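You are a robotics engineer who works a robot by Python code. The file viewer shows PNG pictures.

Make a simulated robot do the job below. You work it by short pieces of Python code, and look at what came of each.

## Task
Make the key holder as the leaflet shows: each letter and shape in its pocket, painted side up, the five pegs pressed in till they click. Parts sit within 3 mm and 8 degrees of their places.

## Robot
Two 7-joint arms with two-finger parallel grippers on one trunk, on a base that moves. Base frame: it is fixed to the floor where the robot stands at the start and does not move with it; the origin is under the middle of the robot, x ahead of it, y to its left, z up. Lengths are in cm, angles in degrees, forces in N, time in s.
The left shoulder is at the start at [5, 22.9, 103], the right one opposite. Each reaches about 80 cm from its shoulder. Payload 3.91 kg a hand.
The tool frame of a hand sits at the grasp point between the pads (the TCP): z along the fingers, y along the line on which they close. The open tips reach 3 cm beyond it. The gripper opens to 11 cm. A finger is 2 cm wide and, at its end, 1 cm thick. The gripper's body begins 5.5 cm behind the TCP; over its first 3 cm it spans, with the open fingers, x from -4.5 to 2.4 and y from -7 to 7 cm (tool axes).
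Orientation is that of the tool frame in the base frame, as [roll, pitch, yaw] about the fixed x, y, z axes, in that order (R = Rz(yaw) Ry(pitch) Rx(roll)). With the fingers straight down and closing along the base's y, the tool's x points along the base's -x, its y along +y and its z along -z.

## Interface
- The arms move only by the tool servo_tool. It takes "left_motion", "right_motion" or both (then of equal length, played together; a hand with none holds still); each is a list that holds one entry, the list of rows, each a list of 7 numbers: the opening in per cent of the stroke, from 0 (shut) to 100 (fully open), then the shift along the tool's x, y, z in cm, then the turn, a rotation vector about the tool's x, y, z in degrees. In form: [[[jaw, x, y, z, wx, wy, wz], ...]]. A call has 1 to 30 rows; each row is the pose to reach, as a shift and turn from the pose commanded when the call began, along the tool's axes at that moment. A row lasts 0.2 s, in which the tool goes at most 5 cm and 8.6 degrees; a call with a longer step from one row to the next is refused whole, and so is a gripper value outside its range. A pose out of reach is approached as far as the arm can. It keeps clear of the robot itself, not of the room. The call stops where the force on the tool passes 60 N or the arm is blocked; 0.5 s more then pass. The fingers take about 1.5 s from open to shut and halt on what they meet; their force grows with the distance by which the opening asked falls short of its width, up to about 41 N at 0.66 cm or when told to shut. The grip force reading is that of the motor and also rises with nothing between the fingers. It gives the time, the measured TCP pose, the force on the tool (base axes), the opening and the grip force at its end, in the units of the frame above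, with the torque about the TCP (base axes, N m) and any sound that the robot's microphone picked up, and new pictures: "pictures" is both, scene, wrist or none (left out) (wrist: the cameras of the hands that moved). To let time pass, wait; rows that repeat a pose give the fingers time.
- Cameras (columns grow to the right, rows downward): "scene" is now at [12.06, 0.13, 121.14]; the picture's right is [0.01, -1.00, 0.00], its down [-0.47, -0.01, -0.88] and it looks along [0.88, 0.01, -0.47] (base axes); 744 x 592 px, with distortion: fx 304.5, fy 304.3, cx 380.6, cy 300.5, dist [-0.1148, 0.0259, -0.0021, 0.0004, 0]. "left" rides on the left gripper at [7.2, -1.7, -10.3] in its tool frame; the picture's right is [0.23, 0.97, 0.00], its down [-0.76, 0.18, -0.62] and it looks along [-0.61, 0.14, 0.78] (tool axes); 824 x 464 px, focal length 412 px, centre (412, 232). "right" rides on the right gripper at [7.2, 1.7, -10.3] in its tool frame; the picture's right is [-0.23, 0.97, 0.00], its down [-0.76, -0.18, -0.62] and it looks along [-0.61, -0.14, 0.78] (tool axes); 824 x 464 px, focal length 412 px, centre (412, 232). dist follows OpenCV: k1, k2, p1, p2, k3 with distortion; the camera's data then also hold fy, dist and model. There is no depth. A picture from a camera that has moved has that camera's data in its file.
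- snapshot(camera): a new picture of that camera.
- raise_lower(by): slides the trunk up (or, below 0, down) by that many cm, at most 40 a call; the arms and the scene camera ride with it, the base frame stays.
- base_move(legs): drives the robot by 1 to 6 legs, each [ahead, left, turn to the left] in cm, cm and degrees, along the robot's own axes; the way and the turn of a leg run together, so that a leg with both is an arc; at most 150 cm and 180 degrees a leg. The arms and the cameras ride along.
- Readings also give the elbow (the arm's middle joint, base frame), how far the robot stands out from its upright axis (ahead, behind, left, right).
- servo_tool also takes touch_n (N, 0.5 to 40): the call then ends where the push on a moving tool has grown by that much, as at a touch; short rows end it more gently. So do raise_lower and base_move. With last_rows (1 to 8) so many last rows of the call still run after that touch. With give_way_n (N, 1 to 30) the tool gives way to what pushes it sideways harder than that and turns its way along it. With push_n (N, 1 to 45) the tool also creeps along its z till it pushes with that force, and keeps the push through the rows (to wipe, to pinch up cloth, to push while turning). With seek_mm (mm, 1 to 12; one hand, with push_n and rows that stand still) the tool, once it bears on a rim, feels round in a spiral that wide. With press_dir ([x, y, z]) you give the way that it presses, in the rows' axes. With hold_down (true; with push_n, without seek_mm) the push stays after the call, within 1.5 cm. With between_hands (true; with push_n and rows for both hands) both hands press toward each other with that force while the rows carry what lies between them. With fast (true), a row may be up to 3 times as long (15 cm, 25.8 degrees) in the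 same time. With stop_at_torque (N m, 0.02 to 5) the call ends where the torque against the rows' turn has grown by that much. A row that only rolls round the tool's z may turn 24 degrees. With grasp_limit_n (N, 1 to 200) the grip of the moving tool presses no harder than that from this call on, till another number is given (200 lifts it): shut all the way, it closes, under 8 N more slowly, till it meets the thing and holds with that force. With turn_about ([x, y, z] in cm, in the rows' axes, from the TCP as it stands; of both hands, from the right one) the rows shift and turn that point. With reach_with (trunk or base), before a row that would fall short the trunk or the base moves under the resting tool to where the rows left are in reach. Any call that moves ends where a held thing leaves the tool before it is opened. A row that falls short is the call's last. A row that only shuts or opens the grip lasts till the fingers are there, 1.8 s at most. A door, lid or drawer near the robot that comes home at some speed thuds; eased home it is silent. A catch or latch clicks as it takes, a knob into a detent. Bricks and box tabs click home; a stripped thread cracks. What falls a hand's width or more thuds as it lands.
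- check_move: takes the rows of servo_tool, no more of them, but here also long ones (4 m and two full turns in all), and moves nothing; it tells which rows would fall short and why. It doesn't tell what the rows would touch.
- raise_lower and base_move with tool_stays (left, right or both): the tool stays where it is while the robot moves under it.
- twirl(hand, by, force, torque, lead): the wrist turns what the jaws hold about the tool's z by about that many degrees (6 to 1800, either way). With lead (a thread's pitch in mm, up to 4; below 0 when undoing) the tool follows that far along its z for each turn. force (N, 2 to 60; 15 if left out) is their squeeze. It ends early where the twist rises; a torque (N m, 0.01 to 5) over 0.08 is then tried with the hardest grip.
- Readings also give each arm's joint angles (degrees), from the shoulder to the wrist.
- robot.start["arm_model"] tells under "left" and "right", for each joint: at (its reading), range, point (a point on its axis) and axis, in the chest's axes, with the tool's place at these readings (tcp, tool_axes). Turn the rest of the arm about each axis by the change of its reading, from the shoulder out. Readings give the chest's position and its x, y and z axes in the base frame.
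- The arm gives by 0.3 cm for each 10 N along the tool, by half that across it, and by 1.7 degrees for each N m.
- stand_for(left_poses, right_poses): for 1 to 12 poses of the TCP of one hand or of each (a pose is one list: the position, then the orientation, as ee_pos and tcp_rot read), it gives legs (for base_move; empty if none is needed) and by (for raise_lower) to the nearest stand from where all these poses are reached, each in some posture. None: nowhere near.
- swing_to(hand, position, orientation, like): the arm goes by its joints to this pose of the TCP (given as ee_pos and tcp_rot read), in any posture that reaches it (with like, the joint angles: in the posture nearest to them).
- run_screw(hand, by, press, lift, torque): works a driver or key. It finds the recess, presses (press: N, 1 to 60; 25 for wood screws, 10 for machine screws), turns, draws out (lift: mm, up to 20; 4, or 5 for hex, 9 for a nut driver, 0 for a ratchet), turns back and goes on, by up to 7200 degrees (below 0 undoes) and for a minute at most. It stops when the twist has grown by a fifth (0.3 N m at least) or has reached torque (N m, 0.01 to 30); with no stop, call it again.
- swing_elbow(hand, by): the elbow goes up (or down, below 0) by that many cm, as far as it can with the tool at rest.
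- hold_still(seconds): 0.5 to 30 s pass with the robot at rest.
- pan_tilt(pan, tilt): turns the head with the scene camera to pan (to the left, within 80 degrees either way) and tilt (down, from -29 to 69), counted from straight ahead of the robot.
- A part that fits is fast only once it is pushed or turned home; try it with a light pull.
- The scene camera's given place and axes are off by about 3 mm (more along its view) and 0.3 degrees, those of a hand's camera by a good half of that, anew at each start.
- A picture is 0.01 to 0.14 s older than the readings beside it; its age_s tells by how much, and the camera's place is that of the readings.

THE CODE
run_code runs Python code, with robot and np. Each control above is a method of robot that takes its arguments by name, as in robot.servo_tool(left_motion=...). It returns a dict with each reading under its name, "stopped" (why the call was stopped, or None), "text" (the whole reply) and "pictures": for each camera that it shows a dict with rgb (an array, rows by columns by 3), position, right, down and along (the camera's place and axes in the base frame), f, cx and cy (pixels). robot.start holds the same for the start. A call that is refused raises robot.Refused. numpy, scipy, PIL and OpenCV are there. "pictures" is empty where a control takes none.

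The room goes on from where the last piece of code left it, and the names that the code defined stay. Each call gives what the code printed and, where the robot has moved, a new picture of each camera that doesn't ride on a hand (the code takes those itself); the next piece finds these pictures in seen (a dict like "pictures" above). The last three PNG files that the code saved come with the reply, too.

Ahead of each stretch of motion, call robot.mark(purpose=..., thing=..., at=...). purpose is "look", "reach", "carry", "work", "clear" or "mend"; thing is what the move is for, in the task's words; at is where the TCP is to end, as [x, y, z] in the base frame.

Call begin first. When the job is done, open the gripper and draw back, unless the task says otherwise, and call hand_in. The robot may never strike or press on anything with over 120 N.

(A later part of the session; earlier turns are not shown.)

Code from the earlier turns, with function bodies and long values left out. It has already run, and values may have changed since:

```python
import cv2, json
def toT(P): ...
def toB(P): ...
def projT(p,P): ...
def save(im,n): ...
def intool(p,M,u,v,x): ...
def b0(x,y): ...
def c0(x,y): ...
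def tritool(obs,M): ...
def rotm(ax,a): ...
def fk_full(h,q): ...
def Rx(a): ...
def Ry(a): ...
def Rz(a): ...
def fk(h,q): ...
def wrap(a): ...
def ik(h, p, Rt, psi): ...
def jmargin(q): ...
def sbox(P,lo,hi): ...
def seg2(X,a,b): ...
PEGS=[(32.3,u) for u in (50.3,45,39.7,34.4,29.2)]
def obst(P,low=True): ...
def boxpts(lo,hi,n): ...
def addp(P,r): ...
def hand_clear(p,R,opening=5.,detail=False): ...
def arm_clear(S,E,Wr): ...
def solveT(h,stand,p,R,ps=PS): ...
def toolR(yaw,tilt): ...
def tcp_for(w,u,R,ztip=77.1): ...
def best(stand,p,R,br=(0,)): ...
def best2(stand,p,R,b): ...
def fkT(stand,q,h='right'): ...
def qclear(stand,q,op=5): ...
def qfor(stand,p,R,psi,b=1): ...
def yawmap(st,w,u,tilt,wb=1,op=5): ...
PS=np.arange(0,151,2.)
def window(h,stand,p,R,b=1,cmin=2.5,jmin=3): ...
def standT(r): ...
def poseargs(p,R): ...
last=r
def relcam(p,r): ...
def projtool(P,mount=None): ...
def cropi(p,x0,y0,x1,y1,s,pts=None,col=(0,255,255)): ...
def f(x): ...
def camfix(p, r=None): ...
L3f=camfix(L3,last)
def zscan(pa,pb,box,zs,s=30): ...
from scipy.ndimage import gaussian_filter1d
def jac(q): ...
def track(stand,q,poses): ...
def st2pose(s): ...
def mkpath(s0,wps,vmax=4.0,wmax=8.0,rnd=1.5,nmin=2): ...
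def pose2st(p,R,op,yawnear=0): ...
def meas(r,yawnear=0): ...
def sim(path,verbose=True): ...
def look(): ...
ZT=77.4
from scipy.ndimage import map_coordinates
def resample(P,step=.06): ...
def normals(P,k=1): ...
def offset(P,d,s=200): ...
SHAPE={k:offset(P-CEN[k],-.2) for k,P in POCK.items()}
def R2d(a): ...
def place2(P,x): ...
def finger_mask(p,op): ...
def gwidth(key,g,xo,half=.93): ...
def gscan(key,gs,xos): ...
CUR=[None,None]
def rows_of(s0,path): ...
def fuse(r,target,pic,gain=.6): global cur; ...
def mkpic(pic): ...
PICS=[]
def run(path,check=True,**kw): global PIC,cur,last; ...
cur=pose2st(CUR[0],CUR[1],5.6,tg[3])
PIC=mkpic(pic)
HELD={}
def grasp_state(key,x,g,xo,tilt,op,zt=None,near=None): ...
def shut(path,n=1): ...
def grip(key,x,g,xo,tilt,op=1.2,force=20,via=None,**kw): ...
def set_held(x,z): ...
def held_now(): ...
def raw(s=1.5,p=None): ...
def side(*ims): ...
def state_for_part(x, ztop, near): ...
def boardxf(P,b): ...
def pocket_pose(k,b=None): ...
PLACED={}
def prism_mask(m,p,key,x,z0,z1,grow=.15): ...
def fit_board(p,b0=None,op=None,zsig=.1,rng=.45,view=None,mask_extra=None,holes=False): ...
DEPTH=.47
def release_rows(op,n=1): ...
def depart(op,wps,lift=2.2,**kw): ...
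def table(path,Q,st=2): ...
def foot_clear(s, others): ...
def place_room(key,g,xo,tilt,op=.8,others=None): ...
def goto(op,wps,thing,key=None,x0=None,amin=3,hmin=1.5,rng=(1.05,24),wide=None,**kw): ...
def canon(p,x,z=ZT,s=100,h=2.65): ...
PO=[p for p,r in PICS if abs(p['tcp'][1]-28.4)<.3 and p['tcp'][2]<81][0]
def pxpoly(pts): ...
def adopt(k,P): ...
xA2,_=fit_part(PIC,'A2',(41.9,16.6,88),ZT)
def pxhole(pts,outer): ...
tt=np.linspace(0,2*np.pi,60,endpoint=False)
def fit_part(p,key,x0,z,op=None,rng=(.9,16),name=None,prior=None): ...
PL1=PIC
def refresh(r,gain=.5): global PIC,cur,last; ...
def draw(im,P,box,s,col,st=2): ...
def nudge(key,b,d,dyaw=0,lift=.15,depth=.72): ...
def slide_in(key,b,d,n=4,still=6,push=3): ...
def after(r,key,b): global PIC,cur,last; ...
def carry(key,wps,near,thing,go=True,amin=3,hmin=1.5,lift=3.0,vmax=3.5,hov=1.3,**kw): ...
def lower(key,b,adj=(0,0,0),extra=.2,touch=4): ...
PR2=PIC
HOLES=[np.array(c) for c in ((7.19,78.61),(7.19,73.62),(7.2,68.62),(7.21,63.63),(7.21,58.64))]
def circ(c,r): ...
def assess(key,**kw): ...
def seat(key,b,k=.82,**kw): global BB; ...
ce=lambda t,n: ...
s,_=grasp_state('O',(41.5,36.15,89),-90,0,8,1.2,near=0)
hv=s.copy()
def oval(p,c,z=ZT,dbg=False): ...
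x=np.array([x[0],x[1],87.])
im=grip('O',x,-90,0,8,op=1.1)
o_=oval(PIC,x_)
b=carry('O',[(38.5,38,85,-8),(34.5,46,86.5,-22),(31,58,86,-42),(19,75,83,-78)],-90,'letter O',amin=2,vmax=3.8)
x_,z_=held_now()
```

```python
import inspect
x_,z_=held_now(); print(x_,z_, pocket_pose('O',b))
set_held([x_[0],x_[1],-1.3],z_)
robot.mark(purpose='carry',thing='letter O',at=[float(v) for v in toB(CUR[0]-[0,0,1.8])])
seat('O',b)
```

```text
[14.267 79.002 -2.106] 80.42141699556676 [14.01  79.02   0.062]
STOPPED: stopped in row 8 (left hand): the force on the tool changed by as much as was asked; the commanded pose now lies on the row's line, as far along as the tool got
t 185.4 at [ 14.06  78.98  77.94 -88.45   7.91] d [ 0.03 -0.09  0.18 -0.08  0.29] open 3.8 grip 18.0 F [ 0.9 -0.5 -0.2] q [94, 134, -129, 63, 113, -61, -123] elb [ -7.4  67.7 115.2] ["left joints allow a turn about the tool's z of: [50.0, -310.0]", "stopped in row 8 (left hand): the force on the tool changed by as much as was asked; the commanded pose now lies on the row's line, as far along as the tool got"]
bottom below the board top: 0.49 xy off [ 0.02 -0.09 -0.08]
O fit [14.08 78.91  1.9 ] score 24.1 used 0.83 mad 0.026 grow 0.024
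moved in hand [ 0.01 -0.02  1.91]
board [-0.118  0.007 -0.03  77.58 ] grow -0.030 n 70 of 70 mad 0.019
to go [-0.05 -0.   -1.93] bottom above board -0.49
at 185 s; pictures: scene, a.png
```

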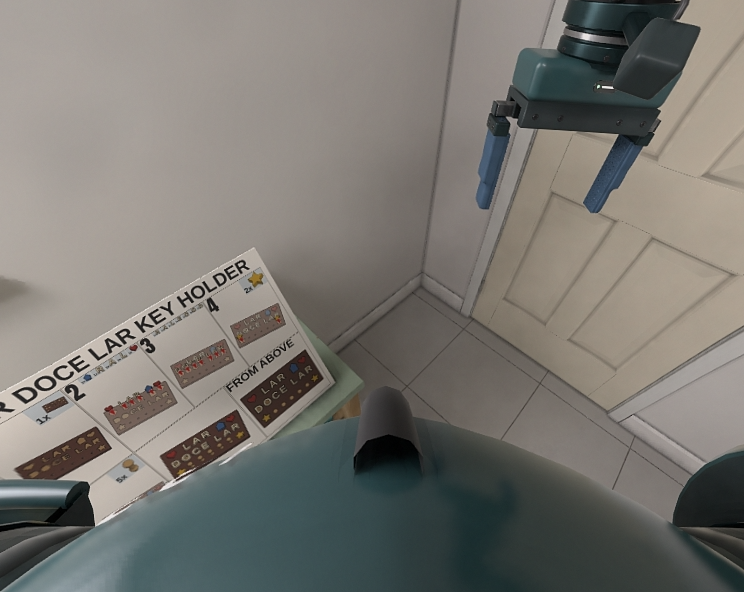

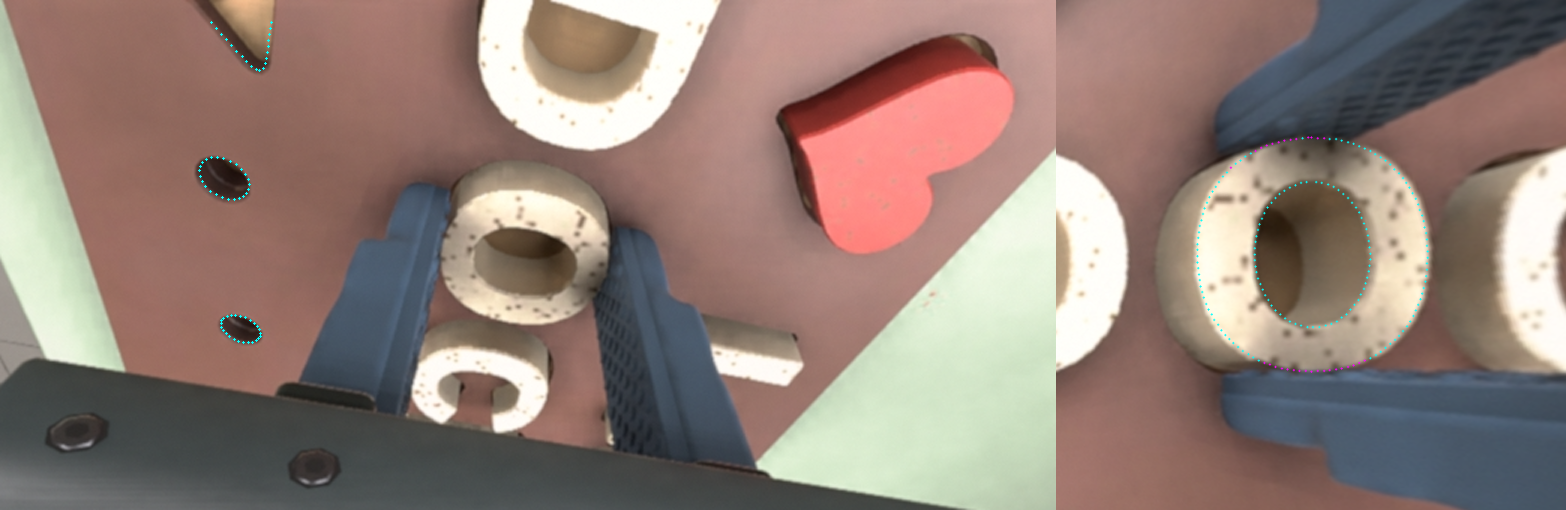

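```python
print(PEGS, HOLES, DEPTH)
s,wd=grasp_state('A2',xA2,-90,0,8,1.1,near=0);print(s,wd,gwidth('A2',-90,0))
place_room('A2',-90,0,8,others=list(PLACED)+['O'])
h=s.copy();h[2]=ZT+2.2
wps=[(24,68,86.5,-65,8,wd+1.1),(34,50,86.5,-25,8,wd+1.1),(36,28,86.5,0,8,wd+1.1),(h[0]-.4,h[1],h[2],h[3],8,wd+1.1)]
path=depart(4.7,wps,vmax=3.5);ac,hc,e,Q=sim(path);table(path,Q)
```

```text
[(32.3, 50.3), (32.3, 45), (32.3, 39.7), (32.3, 34.4), (32.3, 29.2)] [array([ 7.19, 78.61]), array([ 7.19, 73.62]), array([ 7.2 , 68.62]), array([ 7.21, 63.63]), array([ 7.21, 58.64])] 0.47
[41.808 16.612 76.689  5.478  8.     4.808] 3.707688369223668 (np.float64(3.707688369223668), np.float64(0.006155815388166008), array([ 0.504,  0.491,  0.471,  0.451,  0.431,  0.411,  0.391,  0.371,  0.351,  0.331,  0.311,  0.291,  0.271,  0.251,  0.231,  0.211,  0.191,  0.171,  0.151,
        0.131,  0.111,  0.091,  0.07 ,  0.05 ,  0.03 ,  0.01 , -0.01 , -0.03 , -0.05 , -0.07 , -0.09 , -0.11 , -0.13 , -0.15 , -0.17 , -0.19 , -0.21 , -0.23 ,
       -0.25 , -0.27 , -0.29 , -0.31 , -0.33 , -0.35 , -0.37 , -0.39 , -0.41 , -0.43 , -0.45 , -0.47 , -0.49 , -0.503]), array([-0.92 ,  0.919,  0.929]))
at pocket A2 [ 14.1  58.4  77.9 -90.    8.    4.5] fingers {'house': 0.43} hand 8.4 leaf
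rows 24 arm clear 1.4@23 hand clear 3.5@19 pegs err 0.02 jm 13 q [ 65.  50. -80.  61.  73. -71.  63.] elbow [ 20.3  38.9 109.6]
0 [ 14.1  79.   77.9 -88.4   7.9   4.7] [  94.  134. -129.   62.  113.  -61. -123.] elb [ -7.  67. 115.] arm 18.9 hand 23.9 sill
2 [ 16.   76.9  81.4 -83.9   7.9   4.7] [  87.  134. -122.   70.  114.  -61. -112.] elb [ -7.  68. 118.] arm 22.2 hand 21.8 sill
4 [ 20.3  72.1  84.1 -73.7   8.    4.8] [  80.  131. -115.   79.  114.  -59.  -91.] elb [ -5.  67. 121.] arm 23.0 hand 16.8 sill
6 [ 24.5  67.   86.4 -62.8   8.    4.8] [  73.  127. -108.   85.  113.  -57.  -70.] elb [ -3.  67. 123.] arm 19.2 hand 12.4 sill
8 [ 27.9  61.   86.5 -49.4   8.    4.8] [  67.  122. -102.   92.  109.  -53.  -43.] elb [  0.  66. 124.] arm 14.4 hand 9.3 sill
10 [ 31.3  54.9  86.5 -35.9   8.    4.8] [ 62. 115. -95.  95. 103. -52. -16.] elb [  4.  64. 123.] arm 10.4 hand 4.2 pegs
12 [ 34.1  48.6  86.5 -23.6   8.    4.8] [ 60. 107. -88.  96.  95. -55.   9.] elb [  8.  62. 122.] arm 8.1 hand 3.8 pegs
14 [ 34.8  41.7  86.5 -15.6   8.    4.8] [ 60.  99. -83.  98.  87. -60.  30.] elb [ 11.  60. 120.] arm 6.6 hand 3.8 pegs
16 [35.4 34.8 86.5 -7.8  8.   4.8] [ 62.  90. -80.  98.  81. -67.  48.] elb [ 14.  57. 118.] arm 6.1 hand 3.9 pegs
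18 [36.2 28.  86.2 -0.3  8.   4.8] [ 64.  78. -78.  94.  77. -73.  62.] elb [ 17.  52. 115.] arm 5.4 hand 3.9 pegs
20 [38.7 22.3 83.1  2.7  8.   4.8] [ 65.  65. -79.  80.  74. -73.  65.] elb [ 19.  46. 112.] arm 3.5 hand 4.6 pegs
22 [40.9 17.6 80.2  5.   8.   4.8] [ 65.  53. -80.  65.  73. -71.  64.] elb [ 20.  40. 110.] arm 1.8 hand 4.4 wall
23 [41.4 16.6 79.6  5.5  8.   4.8] [ 65.  50. -80.  61.  73. -71.  63.] elb [ 20.  39. 110.] arm 1.4 hand 3.9 wall
at 185 s; pictures: none, as the robot has not moved
```

```python
for i,(p,r) in enumerate(PICS):
    t=toT(r['left_ee_pos'])
    if t[0]>28:
        stn=standT(r);print(i,'t %.0f'%r['clock'],t.round(1),np.round(r['left_joint angles']).astype(int),toT(r['left_elbow']).round(1),'clear %.1f'%qclear(stn,np.array(r['left_joint angles']))[0],np.round(stn,1))
```

```text
0 t 29 [37.8 70.3 79.5] [ 157  116 -146   36   74  -67  -23] [  8.4  59.3 106.8] clear 8.2 [-29.1  23.9 -44.8 118.6]
3 t 40 [40.8 29.2 83.4] [  89   67 -122   72   95  -56   56] [ 19.8  46.5 117.4] clear 7.0 [-29.   24.  -44.8 118.4]
4 t 42 [41.9 28.4 79.6] [  82   62 -120   65   98  -51   49] [ 20.4  44.2 115.3] clear 5.4 [-29.   24.  -44.8 118.4]
7 t 53 [28.5 14.9 83.4] [  86   56 -114   83  102  -62  -89] [ 21.3  40.9 116. ] clear 5.0 [-29.1  23.9 -44.8 118.1]
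8 t 56 [28.  14.  79.8] [  81   51 -114   77  103  -59  -97] [ 21.2  38.7 114.2] clear 3.3 [-29.1  23.9 -44.8 118.3]
11 t 68 [31.8  8.3 83.1] [  79   43 -104   69   90  -68   30] [ 21.3  34.1 113.3] clear 4.0 [-29.1  24.  -44.8 118.4]
12 t 70 [31.6  8.2 79.8] [  75   41 -103   65   89  -65   30] [ 20.4  33.1 111.8] clear 2.1 [-29.1  24.  -44.8 118.4]
15 t 81 [35.8 22.7 83.2] [  79   64 -105   78   90  -65   65] [ 20.2  45.1 115.1] clear 5.3 [-29.1  24.  -44.8 118.4]
16 t 83 [35.9 23.1 79.5] [  74   61 -105   74   91  -60   64] [ 20.2  44.2 113.4] clear 3.6 [-29.1  24.  -44.8 118.4]
19 t 94 [41.2  6.7 83.3] [  76   40 -100   55   81  -55   38] [ 20.6  32.6 112.4] clear 3.7 [-29.1  23.9 -44.8 118.7]
20 t 98 [42.4  6.1 79.6] [  78   32 -116   41   99  -46   31] [ 19.7  28.5 111.6] clear 2.6 [-29.1  23.8 -44.8 118.6]
26 t 113 [36.8 62.6 82.7] [ 130  119 -133   69   78  -64  168] [  3.3  63.3 108.3] clear 11.1 [-29.1  24.  -44.8 118.4]
27 t 115 [37.  62.5 79.6] [ 135  119 -141   64   79  -59  166] [  3.8  62.7 107.3] clear 11.0 [-29.2  24.  -44.8 118.4]
30 t 126 [40.8 42.2 83. ] [ 105   88 -138   84   81  -45   44] [ 14.3  56.8 117.1] clear 4.5 [-29.   23.9 -44.8 118. ]
31 t 128 [41.7 41.8 79.7] [  95   82 -137   78   87  -36   43] [ 16.2  54.4 116.9] clear 3.8 [-29.2  23.9 -44.8 117.8]
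35 t 139 [39.4 49.2 83.4] [ 55  97 -93  81 102 -36   2] [ 11.4  59.6 119.1] clear 7.1 [-29.   24.  -44.8 118.1]
36 t 141 [40.5 48.2 79.7] [ 52  90 -94  72 105 -35  -2] [ 13.9  57.4 116.7] clear 5.7 [-29.   24.  -44.8 118.1]
39 t 150 [30.4 61.3 83.4] [  53  107 -101   80  114  -47   72] [  7.8  62.5 122.3] clear 11.9 [-29.   24.  -44.8 118.1]
40 t 152 [30.2 61.2 79.5] [  52  102 -107   76  118  -41   71] [  9.6  61.1 120.4] clear 10.7 [-29.   24.  -44.8 118.1]
44 t 165 [30.9 67.8 83.2] [  68  106 -115   66  120  -52   -6] [  7.1  63.  120. ] clear 11.9 [-29.1  23.9 -44.8 118.1]
45 t 167 [31.1 68.  79.6] [  70  100 -126   60  130  -46  -11] [  9.4  61.6 118.6] clear 11.1 [-29.1  23.9 -44.8 118.1]
48 t 177 [40.4 36.  83.6] [ 62  80 -86  79  84 -60  45] [ 16.4  53.6 114.5] clear 4.2 [-29.   23.9 -44.8 118.2]
49 t 179 [41.  36.3 79.7] [ 58  76 -86  72  85 -54  41] [ 17.1  51.9 113. ] clear 2.6 [-29.   23.9 -44.8 118.2]
at 185 s; pictures: none, as the robot has not moved
```

```python
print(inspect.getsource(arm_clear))
stn=standT(last);q0=np.array(last['left_joint angles'])
Qs,jm,acs,Es=solveT('left',stn,*st2pose(cur))
m=(Qs[:,5]<0)
for q,j,a,e in zip(Qs[m],jm[m],acs[m],Es[m]):
    if np.linalg.norm(e-toT(last['left_elbow']))<14: print(q.round(0),'jm %.0f'%j,e.round(1))
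print('at grasp')
Qs,jm,acs,Es=solveT('left',stn,*st2pose(s))
m=(Qs[:,5]<0)
for q,j,a,e in zip(Qs[m],jm[m],acs[m],Es[m]):
    if a>-1: print(q.round(0),'jm %.0f ac %.1f'%(j,a),e.round(1))
```

```text
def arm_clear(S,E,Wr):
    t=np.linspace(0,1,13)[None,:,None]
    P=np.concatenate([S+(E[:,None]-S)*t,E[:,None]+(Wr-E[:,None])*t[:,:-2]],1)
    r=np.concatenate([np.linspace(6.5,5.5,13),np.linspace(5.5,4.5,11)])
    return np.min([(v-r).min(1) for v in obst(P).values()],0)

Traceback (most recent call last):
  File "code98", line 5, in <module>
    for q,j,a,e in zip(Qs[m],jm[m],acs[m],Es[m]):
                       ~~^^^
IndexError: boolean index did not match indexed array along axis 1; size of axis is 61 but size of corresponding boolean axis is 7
at 185 s; pictures: none, as the robot has not moved
```

```python
res=solveT('left',stn,*st2pose(cur)); print([np.shape(x) for x in res])
```

```text
[(4, 61, 7), (4, 61), (61,), (61, 3)]
at 185 s; pictures: none, as the robot has not moved
```

```python
def family(s,stn=None,amin=-1,jmin=2):
    stn=standT(last) if stn is None else stn
    res=solveT('left',stn,*st2pose(s))
    if res is None: print('out of reach');return []
    Qs,jm,acs,Es=res;out=[]
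    for br in (1,3):
        for i in range(Qs.shape[1]):
            if jm[br,i]>jmin and acs[i]>amin: out.append((PS[i],Qs[br,i],jm[br,i],acs[i],Es[i]))
    out.sort(key=lambda t:t[0]);return out
for o in family(cur): 
    print(o[0],o[1].round(0),'jm %.0f ac %.1f'%o[2:4],o[4].round(1),end=' -> ')
    Q,err=track(stn,o[1],[st2pose(x) for x in np.vstack([path,mkpath(path[-1],[s],vmax=1.6)])]);print(Q[-1].round(0),'min ac %.1f'%min(qclear(stn,q)[0] for q in Q),'jm %.0f'%jmargin(Q).min())
print()
for o in family(s): print(o[0],o[1].round(0),'jm %.0f ac %.1f'%o[2:4],o[4].round(1))
```

```text
70.0 [  71.  119. -145.   62.  158.  -47. -141.] jm 2 ac 19.8 [  0.3  65.9 121.1] -> [-63. 146.   2.  84. 134. -20.  60.] min ac 9.0 jm 1
72.0 [  74.  120. -143.   62.  153.  -48. -138.] jm 4 ac 19.7 [ -0.6  66.2 120.8] -> [-63. 146.   2.  84. 133. -20.  60.] min ac 9.0 jm 1
74.0 [  76.  122. -142.   62.  148.  -49. -136.] jm 5 ac 19.7 [ -1.4  66.5 120.4] -> [-63. 146.   2.  84. 134. -20.  60.] min ac 9.0 jm 1
76.0 [  79.  124. -140.   62.  143.  -50. -134.] jm 7 ac 19.6 [ -2.2  66.8 119.9] -> [-63. 144.   3.  83. 139. -21.  53.] min ac 9.1 jm 3
78.0 [  81.  125. -139.   62.  139.  -51. -131.] jm 8 ac 19.5 [ -3.   67.  119.4] -> [-65. 144.   4.  82. 136. -22.  56.] min ac 8.8 jm 1
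80.0 [  83.  127. -137.   62.  134.  -53. -130.] jm 10 ac 19.4 [ -3.8  67.1 118.9] -> [ 45.  39. -37.  55.  45. -81.  52.] min ac -5.4 jm 10
82.0 [  85.  128. -136.   62.  130.  -54. -128.] jm 11 ac 19.3 [ -4.6  67.3 118.3] -> [ 48.  42. -47.  55.  52. -78.  55.] min ac -5.0 jm 11
84.0 [  88.  130. -134.   62.  125.  -56. -126.] jm 13 ac 19.2 [ -5.3  67.4 117.6] -> [ 52.  44. -56.  55.  59. -75.  57.] min ac -3.7 jm 13
86.0 [  90.  131. -132.   62.  121.  -58. -125.] jm 15 ac 19.1 [ -6.   67.4 116.9] -> [ 56.  46. -65.  55.  64. -72.  59.] min ac -2.3 jm 15
88.0 [  92.  132. -130.   62.  117.  -60. -124.] jm 15 ac 19.0 [ -6.6  67.5 116.1] -> [ 60.  47. -73.  55.  69. -70.  60.] min ac -1.0 jm 14
90.0 [  95.  134. -129.   62.  113.  -62. -123.] jm 13 ac 18.8 [ -7.2  67.4 115.4] -> [ 63.  47. -81.  55.  74. -67.  61.] min ac 0.2 jm 13
92.0 [  97.  135. -127.   62.  109.  -64. -122.] jm 12 ac 18.7 [ -7.7  67.4 114.6] -> [ 67.  48. -88.  55.  78. -65.  61.] min ac 1.2 jm 12
94.0 [  99.  136. -125.   62.  106.  -66. -121.] jm 11 ac 18.6 [ -8.2  67.3 113.7] -> [ 70.  48. -95.  55.  82. -62.  62.] min ac 2.1 jm 10
96.0 [ 102.  137. -123.   62.  102.  -68. -121.] jm 10 ac 18.4 [ -8.6  67.2 112.9] -> [  73.   47. -101.   55.   86.  -60.   62.] min ac 2.9 jm 9
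98.0 [ 104.  138. -121.   62.   98.  -70. -120.] jm 9 ac 18.3 [ -9.  67. 112.] -> [  76.   47. -108.   55.   90.  -58.   62.] min ac 3.6 jm 8
100.0 [ 106.  139. -119.   62.   95.  -72. -120.] jm 8 ac 18.1 [ -9.4  66.8 111.1] -> [  79.   46. -114.   55.   95.  -56.   62.] min ac 4.3 jm 7
102.0 [ 108.  140. -117.   62.   92.  -74. -120.] jm 7 ac 18.0 [ -9.6  66.6 110.2] -> [  82.   45. -120.   55.   99.  -54.   62.] min ac 4.9 jm 6
104.0 [ 111.  141. -115.   62.   88.  -76. -120.] jm 6 ac 17.8 [ -9.8  66.3 109.3] -> [  84.   44. -126.   55.  103.  -51.   61.] min ac 4.9 jm 6
106.0 [ 113.  142. -114.   62.   85.  -78. -120.] jm 5 ac 17.7 [-10.   66.  108.3] -> [  87.   42. -132.   55.  108.  -49.   60.] min ac 4.4 jm 5
108.0 [ 116.  143. -111.   62.   81.  -80. -120.] jm 4 ac 17.5 [-10.1  65.7 107.4] -> [  88.   42. -134.   55.  110.  -49.   60.] min ac 3.7 jm 1
110.0 [ -62.   37.   71.   62.   78.  -82. -121.] jm 4 ac 17.4 [-10.1  65.4 106.5] -> [-64. 145.   3.  82. 138. -22.  55.] min ac 2.7 jm 1
110.0 [ 118.  143. -109.   62.   78.  -82. -121.] jm 4 ac 17.4 [-10.1  65.4 106.5] -> [  88.   42. -134.   55.  110.  -49.   60.] min ac 2.7 jm 1
112.0 [ -60.   36.   73.   62.   75.  -84. -121.] jm 6 ac 17.2 [-10.1  65.  105.6] -> [ 43.  37. -30.  55.  40. -83.  50.] min ac -5.4 jm 4
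112.0 [ 120.  144. -107.   62.   75.  -84. -121.] jm 3 ac 17.2 [-10.1  65.  105.6] -> [  88.   42. -134.   55.  110.  -49.   60.] min ac 2.5 jm 1
114.0 [ -57.   35.   75.   62.   71.  -86. -122.] jm 9 ac 17.1 [-10.   64.6 104.7] -> [ 41.  34. -23.  55.  34. -85.  47.] min ac -5.4 jm 7
114.0 [ 123.  145. -105.   62.   71.  -86. -122.] jm 2 ac 17.1 [-10.   64.6 104.7] -> [ 163.  129. -146.  107.   65.  -91.   44.] min ac -2.3 jm 1
116.0 [ -55.   35.   77.   62.   68.  -88. -122.] jm 11 ac 16.9 [ -9.8  64.1 103.9] -> [ 40.  31. -16.  55.  28. -87.  44.] min ac -5.4 jm 10
118.0 [ -53.   34.   79.   62.   65.  -90. -123.] jm 13 ac 16.8 [ -9.6  63.7 103. ] -> [ 39.  28.  -9.  55.  22. -88.  41.] min ac -5.4 jm 6
120.0 [ -50.   34.   81.   62.   61.  -92. -124.] jm 16 ac 16.6 [ -9.4  63.2 102.2] -> [ 39.  24.  -2.  55.  15. -89.  38.] min ac -5.4 jm 3

22.0 [ 78.  -5. 111.  55. -92. -57.  -2.] jm 18 ac -0.7 [ 11.4  14.8 111. ]
24.0 [ 79.  -4. 114.  55. -95. -55.  -2.] jm 19 ac -0.2 [ 11.8  14.9 111.7]
26.0 [ 81.  -3. 118.  55. -99. -54.  -2.] jm 20 ac 0.4 [ 12.2  15.1 112.5]
28.0 [  83.   -2.  122.   55. -103.  -52.   -1.] jm 21 ac 1.0 [ 12.6  15.3 113.2]
30.0 [  84.   -1.  125.   55. -107.  -50.   -0.] jm 22 ac 1.5 [ 13.   15.6 113.9]
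32.0 [  86.   -0.  129.   55. -111.  -48.    0.] jm 18 ac 2.0 [ 13.4  15.9 114.6]
34.0 [  87.    1.  132.   55. -115.  -46.    1.] jm 15 ac 2.6 [ 13.8  16.3 115.3]
36.0 [  88.    2.  136.   55. -120.  -45.    3.] jm 11 ac 3.1 [ 14.2  16.7 115.9]
38.0 [  90.    4.  139.   55. -124.  -43.    4.] jm 8 ac 3.5 [ 14.7  17.2 116.5]
40.0 [  91.    5.  143.   55. -129.  -42.    6.] jm 4 ac 4.0 [ 15.1  17.7 117. ]
80.0 [  91.   39. -144.   55.  119.  -45.   58.] jm 3 ac 6.6 [ 21.3  32.3 117. ]
82.0 [  89.   40. -139.   55.  115.  -47.   59.] jm 8 ac 6.3 [ 21.3  32.9 116.5]
84.0 [  88.   42. -134.   55.  110.  -48.   60.] jm 13 ac 6.0 [ 21.3  33.6 115.9]
86.0 [  86.   43. -130.   55.  106.  -50.   61.] jm 17 ac 5.7 [ 21.3  34.2 115.3]
88.0 [  84.   44. -125.   55.  102.  -52.   61.] jm 22 ac 5.3 [ 21.3  34.7 114.6]
90.0 [  82.   45. -120.   55.   99.  -54.   62.] jm 27 ac 4.9 [ 21.3  35.3 113.9]
92.0 [  79.   46. -114.   55.   95.  -56.   62.] jm 33 ac 4.3 [ 21.2  35.7 113.2]
94.0 [  77.   47. -109.   55.   91.  -58.   62.] jm 38 ac 3.8 [ 21.   36.2 112.5]
96.0 [  74.   47. -104.   55.   88.  -59.   62.] jm 43 ac 3.2 [ 20.9  36.5 111.7]
98.0 [ 72.  47. -98.  55.  84. -61.  62.] jm 49 ac 2.5 [ 20.7  36.9 111. ]
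100.0 [ 69.  48. -93.  55.  81. -63.  62.] jm 52 ac 1.8 [ 20.5  37.2 110.2]
102.0 [ 66.  48. -87.  55.  78. -65.  61.] jm 50 ac 1.1 [ 20.3  37.4 109.4]
104.0 [ 64.  47. -82.  55.  74. -67.  61.] jm 48 ac 0.3 [ 20.   37.6 108.6]
106.0 [ 61.  47. -76.  55.  71. -69.  60.] jm 46 ac -0.5 [ 19.7  37.7 107.8]
at 185 s; pictures: none, as the robot has not moved
```

```python
op=wd+1.1
def tryp(wps,s_end=None):
    path=depart(4.7,wps,vmax=3.5);full=np.vstack([path,mkpath(path[-1],[s if s_end is None else s_end],vmax=1.6)])
    Q,err=track(stn,q0,[st2pose(x) for x in full]);ac=[qclear(stn,q)[0] for q in Q];hc=min(hand_clear(*st2pose(x),5) for x in path)
    return len(path),round(min(ac[:len(path)]),1),round(min(ac),1),round(hc,1),round(jmargin(Q).min()),Q[-1].round(0)
hh=(h[0]-.4,h[1],80.3,h[3],8,op)
for y1,y2,y3 in [(-65,-25,0),(-85,-60,-20),(-50,0,5),(-90,-80,-30)]:
  for tl in (8,0,16,25):
    for p1 in [(24,68),(30,72),(20,62)]:
        print(y1,y2,y3,tl,p1,tryp([(p1[0],p1[1],86.5,y1,tl,op),(34,51,86.5,y2,tl,op),(36,28,86.5,y3,(8+tl)/2,op),hh]))
```

```text
-65 -25 0 8 (24, 68) (24, np.float64(1.7), np.float64(0.1), np.float64(3.6), 13, array([ 63.,  47., -80.,  55.,  73., -67.,  61.]))
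-65 -25 0 8 (30, 72) (25, np.float64(2.5), np.float64(0.8), np.float64(3.6), 13, array([ 65.,  47., -85.,  55.,  76., -66.,  61.]))
-65 -25 0 8 (20, 62) (25, np.float64(1.4), np.float64(-0.2), np.float64(3.6), 11, array([ 62.,  47., -78.,  55.,  72., -68.,  60.]))
-65 -25 0 0 (24, 68) (24, np.float64(2.0), np.float64(0.3), np.float64(2.9), 13, array([ 64.,  47., -82.,  55.,  74., -67.,  61.]))
-65 -25 0 0 (30, 72) (25, np.float64(2.8), np.float64(1.0), np.float64(2.9), 13, array([ 66.,  48., -87.,  55.,  77., -65.,  61.]))
-65 -25 0 0 (20, 62) (25, np.float64(1.7), np.float64(0.1), np.float64(2.9), 12, array([ 63.,  47., -80.,  55.,  73., -67.,  61.]))
-65 -25 0 16 (24, 68) (24, np.float64(1.2), np.float64(-0.4), np.float64(3.2), 13, array([ 62.,  47., -77.,  55.,  72., -68.,  60.]))
-65 -25 0 16 (30, 72) (25, np.float64(2.1), np.float64(0.4), np.float64(3.2), 13, array([ 64.,  47., -83.,  55.,  75., -66.,  61.]))
-65 -25 0 16 (20, 62) (25, np.float64(1.0), np.float64(-0.6), np.float64(3.3), 10, array([ 61.,  47., -76.,  55.,  71., -69.,  60.]))
-65 -25 0 25 (24, 68) (24, np.float64(0.2), np.float64(-1.3), np.float64(1.9), 13, array([ 59.,  47., -71.,  55.,  68., -70.,  60.]))
-65 -25 0 25 (30, 72) (25, np.float64(1.4), np.float64(-0.2), np.float64(1.9), 13, array([ 62.,  47., -78.,  55.,  72., -68.,  60.]))
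-65 -25 0 25 (20, 62) (24, np.float64(-0.1), np.float64(-1.6), np.float64(1.9), 8, array([ 58.,  46., -69.,  55.,  67., -71.,  59.]))
-85 -60 -20 8 (24, 68) (24, np.float64(2.9), np.float64(1.1), np.float64(2.6), 13, array([ 67.,  48., -88.,  55.,  78., -65.,  61.]))
-85 -60 -20 8 (30, 72) (25, np.float64(3.6), np.float64(1.8), np.float64(2.6), 13, array([ 69.,  48., -92.,  55.,  81., -63.,  62.]))
-85 -60 -20 8 (20, 62) (25, np.float64(2.6), np.float64(0.9), np.float64(2.6), 12, array([ 66.,  48., -86.,  55.,  77., -65.,  61.]))
-85 -60 -20 0 (24, 68) (24, np.float64(2.7), np.float64(0.9), np.float64(1.6), 13, array([ 66.,  48., -86.,  55.,  77., -65.,  61.]))
-85 -60 -20 0 (30, 72) (25, np.float64(3.4), np.float64(1.6), np.float64(1.6), 13, array([ 68.,  48., -91.,  55.,  80., -64.,  62.]))
-85 -60 -20 0 (20, 62) (25, np.float64(2.4), np.float64(0.7), np.float64(1.6), 12, array([ 65.,  47., -84.,  55.,  76., -66.,  61.]))
-85 -60 -20 16 (24, 68) (24, np.float64(3.1), np.float64(1.3), np.float64(3.6), 13, array([ 67.,  48., -89.,  55.,  79., -64.,  61.]))
-85 -60 -20 16 (30, 72) (26, np.float64(3.8), np.float64(1.9), np.float64(3.6), 13, array([ 70.,  48., -94.,  55.,  82., -63.,  62.]))
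-85 -60 -20 16 (20, 62) (25, np.float64(2.8), np.float64(1.0), np.float64(3.6), 12, array([ 66.,  48., -87.,  55.,  77., -65.,  61.]))
-85 -60 -20 25 (24, 68) (24, np.float64(3.1), np.float64(1.3), np.float64(3.5), 13, array([ 67.,  48., -89.,  55.,  79., -64.,  61.]))
-85 -60 -20 25 (30, 72) (26, np.float64(4.0), np.float64(2.1), np.float64(3.5), 13, array([ 70.,  47., -95.,  55.,  82., -62.,  62.]))
-85 -60 -20 25 (20, 62) (25, np.float64(2.8), np.float64(1.0), np.float64(3.5), 12, array([ 66.,  48., -87.,  55.,  78., -65.,  61.]))
-50 0 5 8 (24, 68) (25, np.float64(0.6), np.float64(-0.9), np.float64(3.4), 13, array([ 60.,  47., -74.,  55.,  70., -69.,  60.]))
-50 0 5 8 (30, 72) (26, np.float64(1.7), np.float64(0.0), np.float64(3.4), 13, array([ 63.,  47., -80.,  55.,  73., -67.,  61.]))
-50 0 5 8 (20, 62) (26, np.float64(0.5), np.float64(-1.1), np.float64(3.4), 11, array([ 59.,  47., -73.,  55.,  69., -70.,  60.]))
-50 0 5 0 (24, 68) (25, np.float64(1.3), np.float64(-0.3), np.float64(3.4), 13, array([ 62.,  47., -78.,  55.,  72., -68.,  60.]))
-50 0 5 0 (30, 72) (26, np.float64(2.3), np.float64(0.6), np.float64(3.4), 13, array([ 65.,  47., -84.,  55.,  76., -66.,  61.]))
-50 0 5 0 (20, 62) (26, np.float64(1.1), np.float64(-0.5), np.float64(3.4), 12, array([ 61.,  47., -76.,  55.,  71., -69.,  60.]))
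-50 0 5 16 (24, 68) (25, np.float64(-0.4), np.float64(-1.9), np.float64(2.4), 13, array([ 57.,  46., -68.,  55.,  66., -71.,  59.]))
-50 0 5 16 (30, 72) (26, np.float64(0.8), np.float64(-0.8), np.float64(2.5), 13, array([ 60.,  47., -74.,  55.,  70., -69.,  60.]))
-50 0 5 16 (20, 62) (26, np.float64(-0.5), np.float64(-1.9), np.float64(2.5), 9, array([ 57.,  46., -67.,  55.,  66., -71.,  59.]))
-50 0 5 25 (24, 68) (26, np.float64(-2.8), np.float64(-4.0), np.float64(1.1), 12, array([ 51.,  44., -54.,  55.,  57., -76.,  57.]))
-50 0 5 25 (30, 72) (26, np.float64(-0.7), np.float64(-2.2), np.float64(1.0), 13, array([ 56.,  46., -66.,  55.,  65., -72.,  59.]))
-50 0 5 25 (20, 62) (25, np.float64(-2.1), np.float64(-3.5), np.float64(1.0), 5, array([ 53.,  45., -58.,  55.,  60., -75.,  57.]))
-90 -80 -30 8 (24, 68) (25, np.float64(3.4), np.float64(1.6), np.float64(2.2), 13, array([ 68.,  48., -91.,  55.,  80., -64.,  62.]))
-90 -80 -30 8 (30, 72) (26, np.float64(4.1), np.float64(2.2), np.float64(2.2), 13, array([ 71.,  47., -96.,  55.,  83., -62.,  62.]))
-90 -80 -30 8 (20, 62) (25, np.float64(3.1), np.float64(1.3), np.float64(2.3), 12, array([ 67.,  48., -89.,  55.,  79., -64.,  61.]))
-90 -80 -30 0 (24, 68) (25, np.float64(2.9), np.float64(1.2), np.float64(1.7), 13, array([ 67.,  48., -88.,  55.,  78., -65.,  61.]))
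-90 -80 -30 0 (30, 72) (26, np.float64(3.6), np.float64(1.8), np.float64(1.7), 13, array([ 69.,  48., -92.,  55.,  81., -63.,  62.]))
-90 -80 -30 0 (20, 62) (25, np.float64(2.6), np.float64(0.9), np.float64(1.7), 12, array([ 66.,  48., -86.,  55.,  77., -65.,  61.]))
-90 -80 -30 16 (24, 68) (25, np.float64(3.8), np.float64(1.9), np.float64(2.9), 13, array([ 70.,  48., -94.,  55.,  82., -63.,  62.]))
-90 -80 -30 16 (30, 72) (26, np.float64(4.5), np.float64(2.6), np.float64(2.8), 13, array([ 72.,  47., -99.,  55.,  85., -61.,  62.]))
-90 -80 -30 16 (20, 62) (25, np.float64(3.5), np.float64(1.7), np.float64(2.8), 12, array([ 69.,  48., -92.,  55.,  80., -63.,  62.]))
-90 -80 -30 25 (24, 68) (25, np.float64(4.2), np.float64(2.3), np.float64(3.5), 13, array([ 71.,  47., -96.,  55.,  83., -62.,  62.]))
-90 -80 -30 25 (30, 72) (26, np.float64(4.8), np.float64(3.1), np.float64(3.5), 13, array([  74.,   47., -103.,   55.,   87.,  -60.,   62.]))
-90 -80 -30 25 (20, 62) (25, np.float64(3.8), np.float64(2.0), np.float64(3.5), 12, array([ 70.,  48., -94.,  55.,  82., -63.,  62.]))
at 185 s; pictures: none, as the robot has not moved
```

```python
wps=[(31,72,86.5,-88,18,op),(34,51,86.6,-72,22,op),(36,28,86.5,-25,15,op),hh]
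print(tryp(wps))
xA2n=goto(4.7,wps,'letter A',key='A2',x0=xA2,rng=(.45,8))
print('arm clear',qclear(standT(last),np.array(last['left_joint angles'])))
```

```text
(26, np.float64(4.5), np.float64(2.5), np.float64(3.6), 13, array([ 72.,  47., -98.,  55.,  85., -61.,  62.]))
rows 26 arm clear 4.5@25 hand clear 3.6@13 pegs err 0.02 jm 13 q [ 76.  51. -98.  62.  83. -65.  65.] elbow [ 21.1  38.4 112.9]
t 191.1 at [41.34 16.69 80.13  5.49  7.71] d [-0.11  0.13 -0.28  0.01 -0.29] open 4.78 grip 0.1 F [0.5 0.5 0.4] q [75, 51, -96, 62, 83, -66, 64] elb [ 21.3  38.7 112.3] ["left joints allow a turn about the tool's z of: [230.0, -100.0]"]
A2 fit [41.96 16.82 95.19] score 31.4 used 1.00 mad 0.024 grow -0.005
arm clear (np.float64(4.094624845691918), np.float64(3.9825621501180493))
at 191 s; pictures: scene, a.png
```

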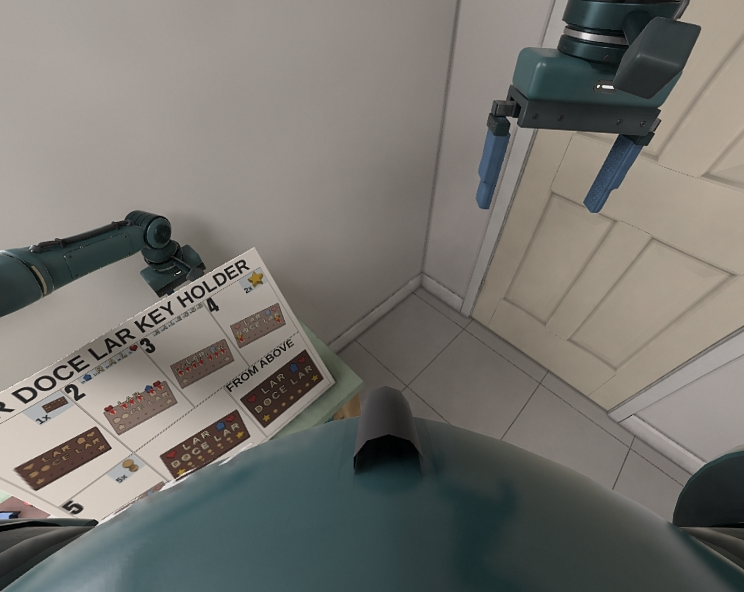

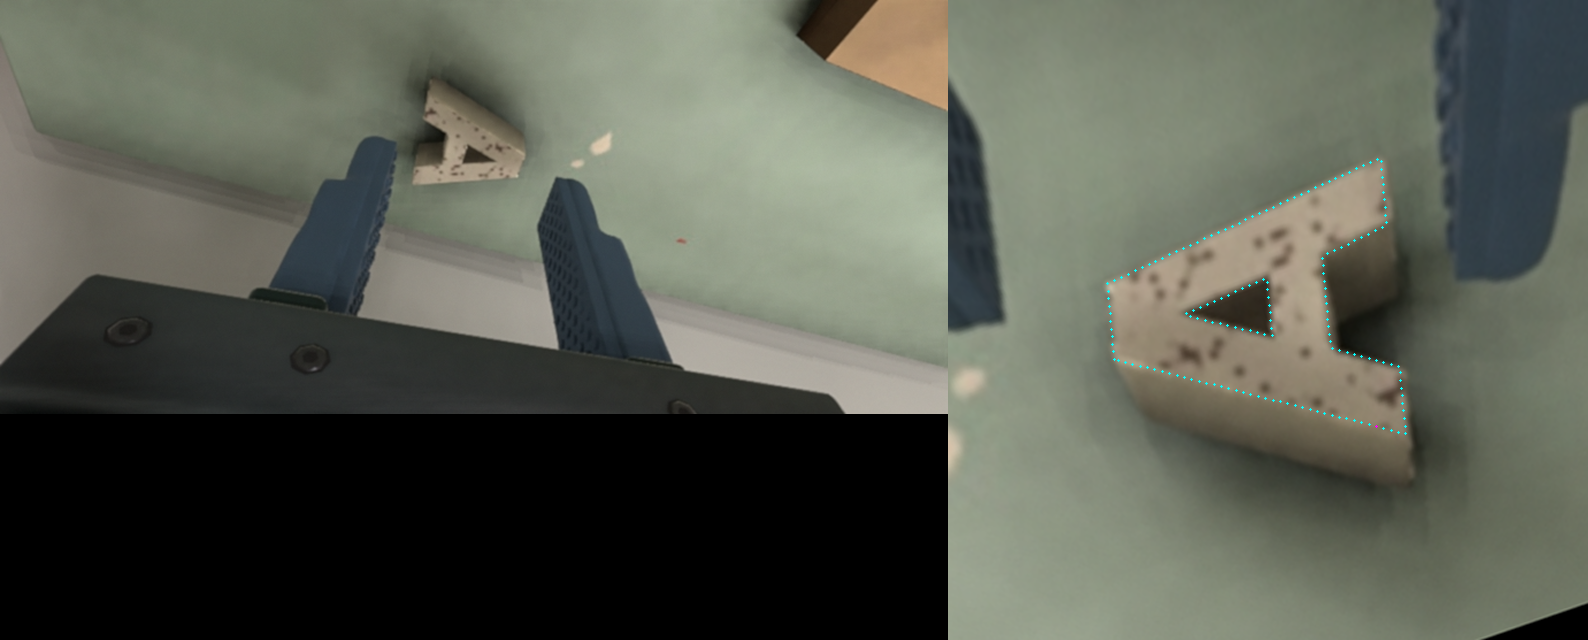

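```python
ims=[cv2.resize(PICS[i][0]['rgb'][40:300,260:560],None,fx=1.7,fy=1.7) for i in (8,9,10)]
for i in (4,8,12,16): print(i,PICS[i][1]['left_grip_width'],PICS[i][1]['left_grasp_force'])
save(np.hstack(ims),'a.png')
for xo in (0,.2,.35,.5,.6): 
    w_=gwidth('A2',-90,xo);print(xo,round(w_[0],2),w_[2].min().round(2),w_[2].max().round(2),w_[3].round(2)[[0,-1]])
gscan('A2',range(-120,-59,5),[0,.5])
```

```text
4 4.7 19.4
8 3.4 18.6
12 3.67 19.1
16 0.8 25.1
0 3.71 -0.5 0.5 [-0.92  0.93]
0.2 3.72 -0.5 0.5 [0.93 1.13]
0.35 3.72 -0.5 0.5 [0.93 1.27]
0.5 3.72 -0.43 0.5 [0.93 1.43]
0.6 3.72 -0.33 0.5 [0.93 1.53]
xo 0 -120:4.37 -115:4.34 -110:4.23 -105:4.09 -100:3.97 -95:3.84 -90:3.71 -85:3.84 -80:3.97 -75:4.09 -70:4.23 -65:4.34 -60:4.37
xo 0.5 -120:4.20 -115:4.14 -110:4.05 -105:3.95 -100:3.58 -95:3.66 -90:3.72 -85:3.89 -80:4.06 -75:4.19 -70:4.28 -65:4.34 -60:4.37
at 191 s; pictures: a.png
```

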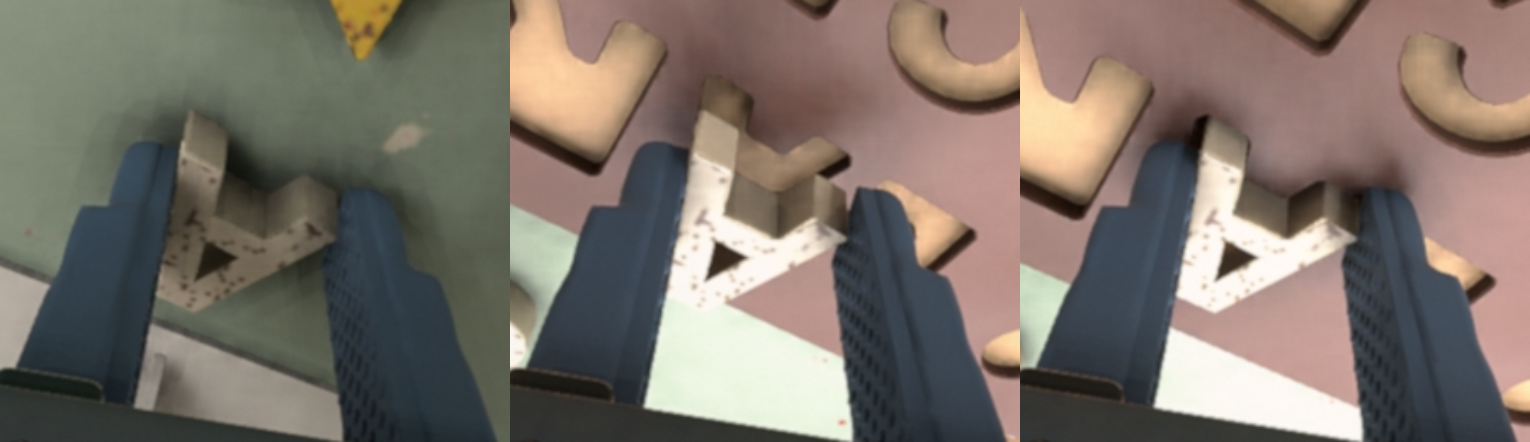

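```python
im=grip('A2',xA2n,-90,0,8,op=1.1)
print(HELD['width'],held_now())
save(side(cv2.resize(PIC['rgb'][:360,150:700],None,fx=1.5,fy=1.5,interpolation=cv2.INTER_CUBIC),im),'a.png')
carry('A2',[(36,28,86.5,-20),(34,48,86.5,-55),(26,57,86,-80)],-90,'letter A',go=False,amin=2)
```

```text
target [41.96 16.82 76.69  5.19  8.    4.81] width 3.71
rows 4 arm clear 2.3@3 hand clear 3.3@3 wall err 0.02 jm 50 q [ 71.  48. -96.  55.  84. -62.  61.] elbow [ 20.7  37.1 110.7]
t 193.1 at [41.91 16.73 76.72  5.35  8.05] d [-0.08 -0.15  0.05  0.16  0.05] open 3.72 grip 17.1 F [ 0.4 -0.4 -0.2] q [71, 48, -96, 56, 83, -62, 62] elb [ 20.6  37.3 111. ] ["left joints allow a turn about the tool's z of: [230.0, -110.0]"]
A2 fit [41.9  16.75 95.27] score 22.2 used 0.82 mad 0.007 grow -0.026
3.707688369223668 (array([41.903, 16.754, 95.269]), np.float64(77.39999999999999))
rows 22 arm clear 3.1@0 hand clear 2.8@8 sill err 0.02 jm 11 q [  78.  135. -122.  110.   93.  -47.  -77.] elbow [ -7.7  67.5 121.3]
0 [41.7 16.8 78.2  5.1  8.   0. ] [ 72.  49. -96.  59.  82. -64.  63.] elb [ 21.  38. 111.] arm 3.1 hand 3.7 wall
2 [39.5 20.9 82.2 -4.   8.   0. ] [ 76.  62. -96.  76.  81. -66.  58.] elb [ 20.  44. 114.] arm 5.2 hand 6.0 wall
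4 [ 36.9  26.2  85.4 -15.9   8.    0. ] [ 78.  76. -96.  90.  81. -67.  47.] elb [ 18.  51. 116.] arm 6.1 hand 3.9 pegs
6 [ 35.6  32.4  86.5 -27.8   8.    0. ] [ 78.  87. -96.  97.  83. -66.  28.] elb [ 15.  56. 117.] arm 6.2 hand 3.8 pegs
8 [ 34.9  39.1  86.5 -39.4   8.    0. ] [ 77.  97. -97.  97.  88. -63.   6.] elb [ 11.  60. 118.] arm 6.2 hand 2.8 sill
10 [ 34.2  45.7  86.5 -51.    8.    0. ] [ 77. 104. -99.  94.  94. -61. -18.] elb [  8.  62. 119.] arm 7.5 hand 2.9 sill
12 [ 31.   51.4  86.3 -64.5   8.    0. ] [  77.  113. -102.   95.   99.  -60.  -41.] elb [  4.  64. 120.] arm 9.0 hand 3.8 pegs
14 [ 26.3  56.3  85.9 -78.2   8.    0. ] [  78.  122. -105.   98.  101.  -60.  -63.] elb [ -0.  66. 121.] arm 11.1 hand 6.1 pegs
16 [ 20.1  57.7  83.9 -84.2   8.    0. ] [  77.  130. -111.  106.   99.  -55.  -70.] elb [ -5.  67. 122.] arm 11.7 hand 7.3 leaf
18 [ 14.9  58.3  81.6 -88.6   8.    0. ] [  77.  136. -118.  111.   95.  -49.  -75.] elb [ -8.  67. 122.] arm 13.0 hand 8.2 leaf
20 [ 14.1  58.4  80.2 -89.9   8.    0. ] [  78.  135. -121.  111.   94.  -47.  -77.] elb [ -8.  67. 122.] arm 13.0 hand 8.4 leaf
21 [ 14.1  58.4  79.7 -89.9   8.    0. ] [  78.  135. -122.  110.   93.  -47.  -77.] elb [ -8.  67. 121.] arm 12.9 hand 8.4 leaf
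NOT RUN
at 193 s; pictures: scene, a.png
```

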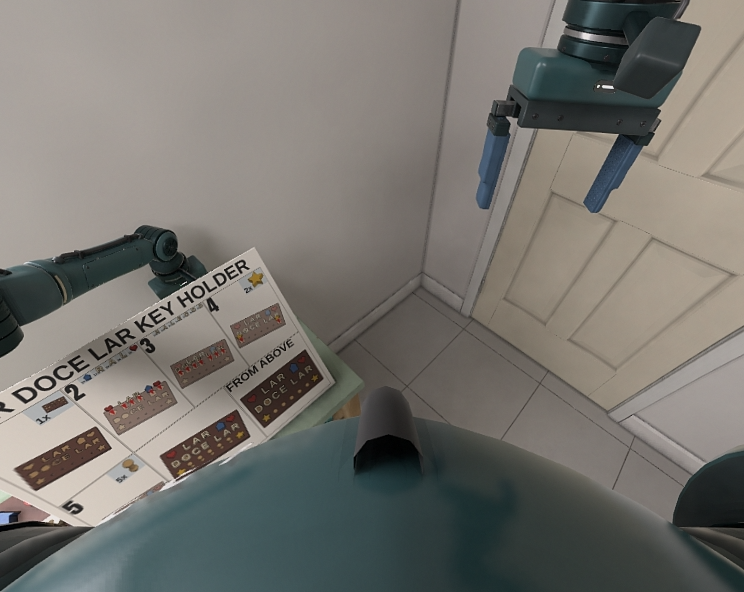

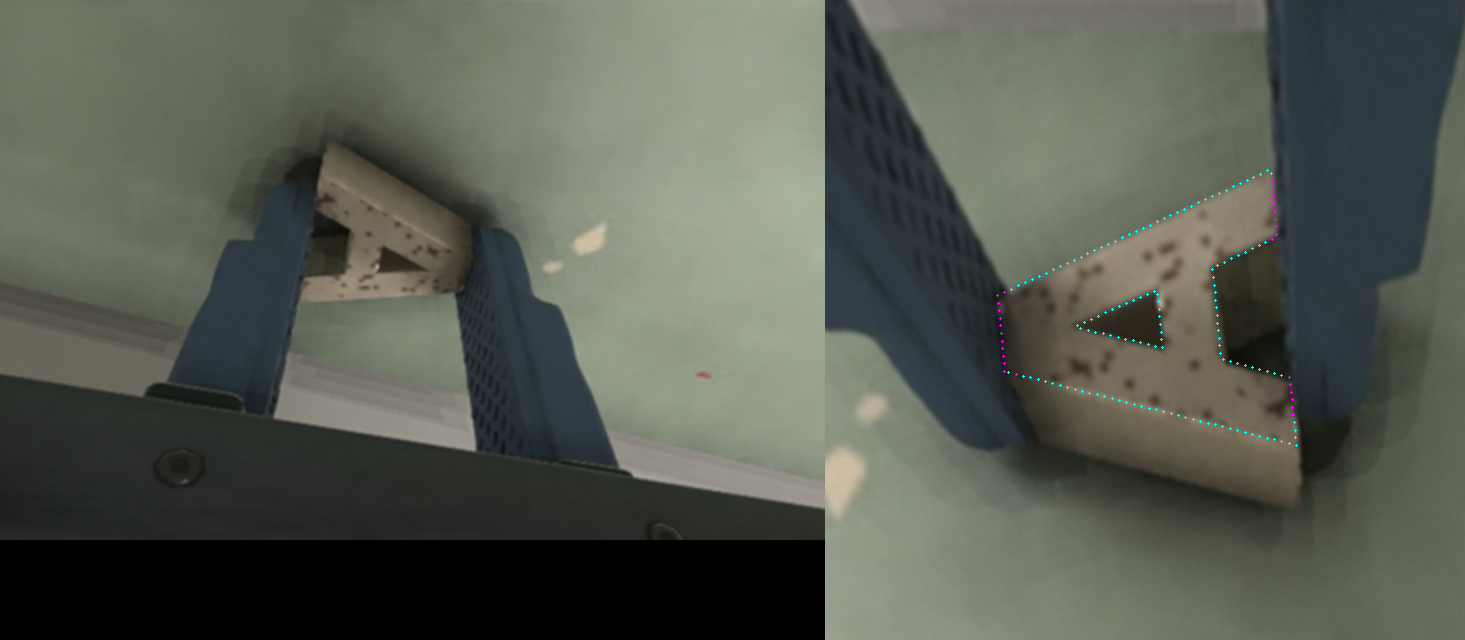

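```python
b=carry('A2',[(36,28,86.5,-18),(33.5,48,86.5,-52),(26,57,86,-80)],-90,'letter A',amin=2)
```

```text
rows 22 arm clear 3.1@0 hand clear 3.1@8 sill err 0.02 jm 11 q [  79.  135. -122.  110.   93.  -47.  -76.] elbow [ -7.8  67.5 121.3]
t 197.9 at [ 14.28  58.49  79.86 -89.94   7.88] d [ 0.31  0.14  0.23 -0.02 -0.17] open 3.72 grip 16.3 F [ 0.3 -1.8 -0.4] q [77, 134, -122, 110, 94, -46, -77] elb [ -7.4  67.3 121.7] ["left joints allow a turn about the tool's z of: [90.0, -290.0]"]
A2 fit [14.33 58.55 -0.46] score 23.4 used 0.83 mad 0.026 grow 0.006
moved in hand [ 0.03  0.06 -0.44]
board [-0.15  -0.095 -0.028 77.537] grow -0.027 n 157 of 162 mad 0.030
to go [-0.3  -0.25  0.43] bottom above board 1.50
at 198 s; pictures: scene, a.png
```

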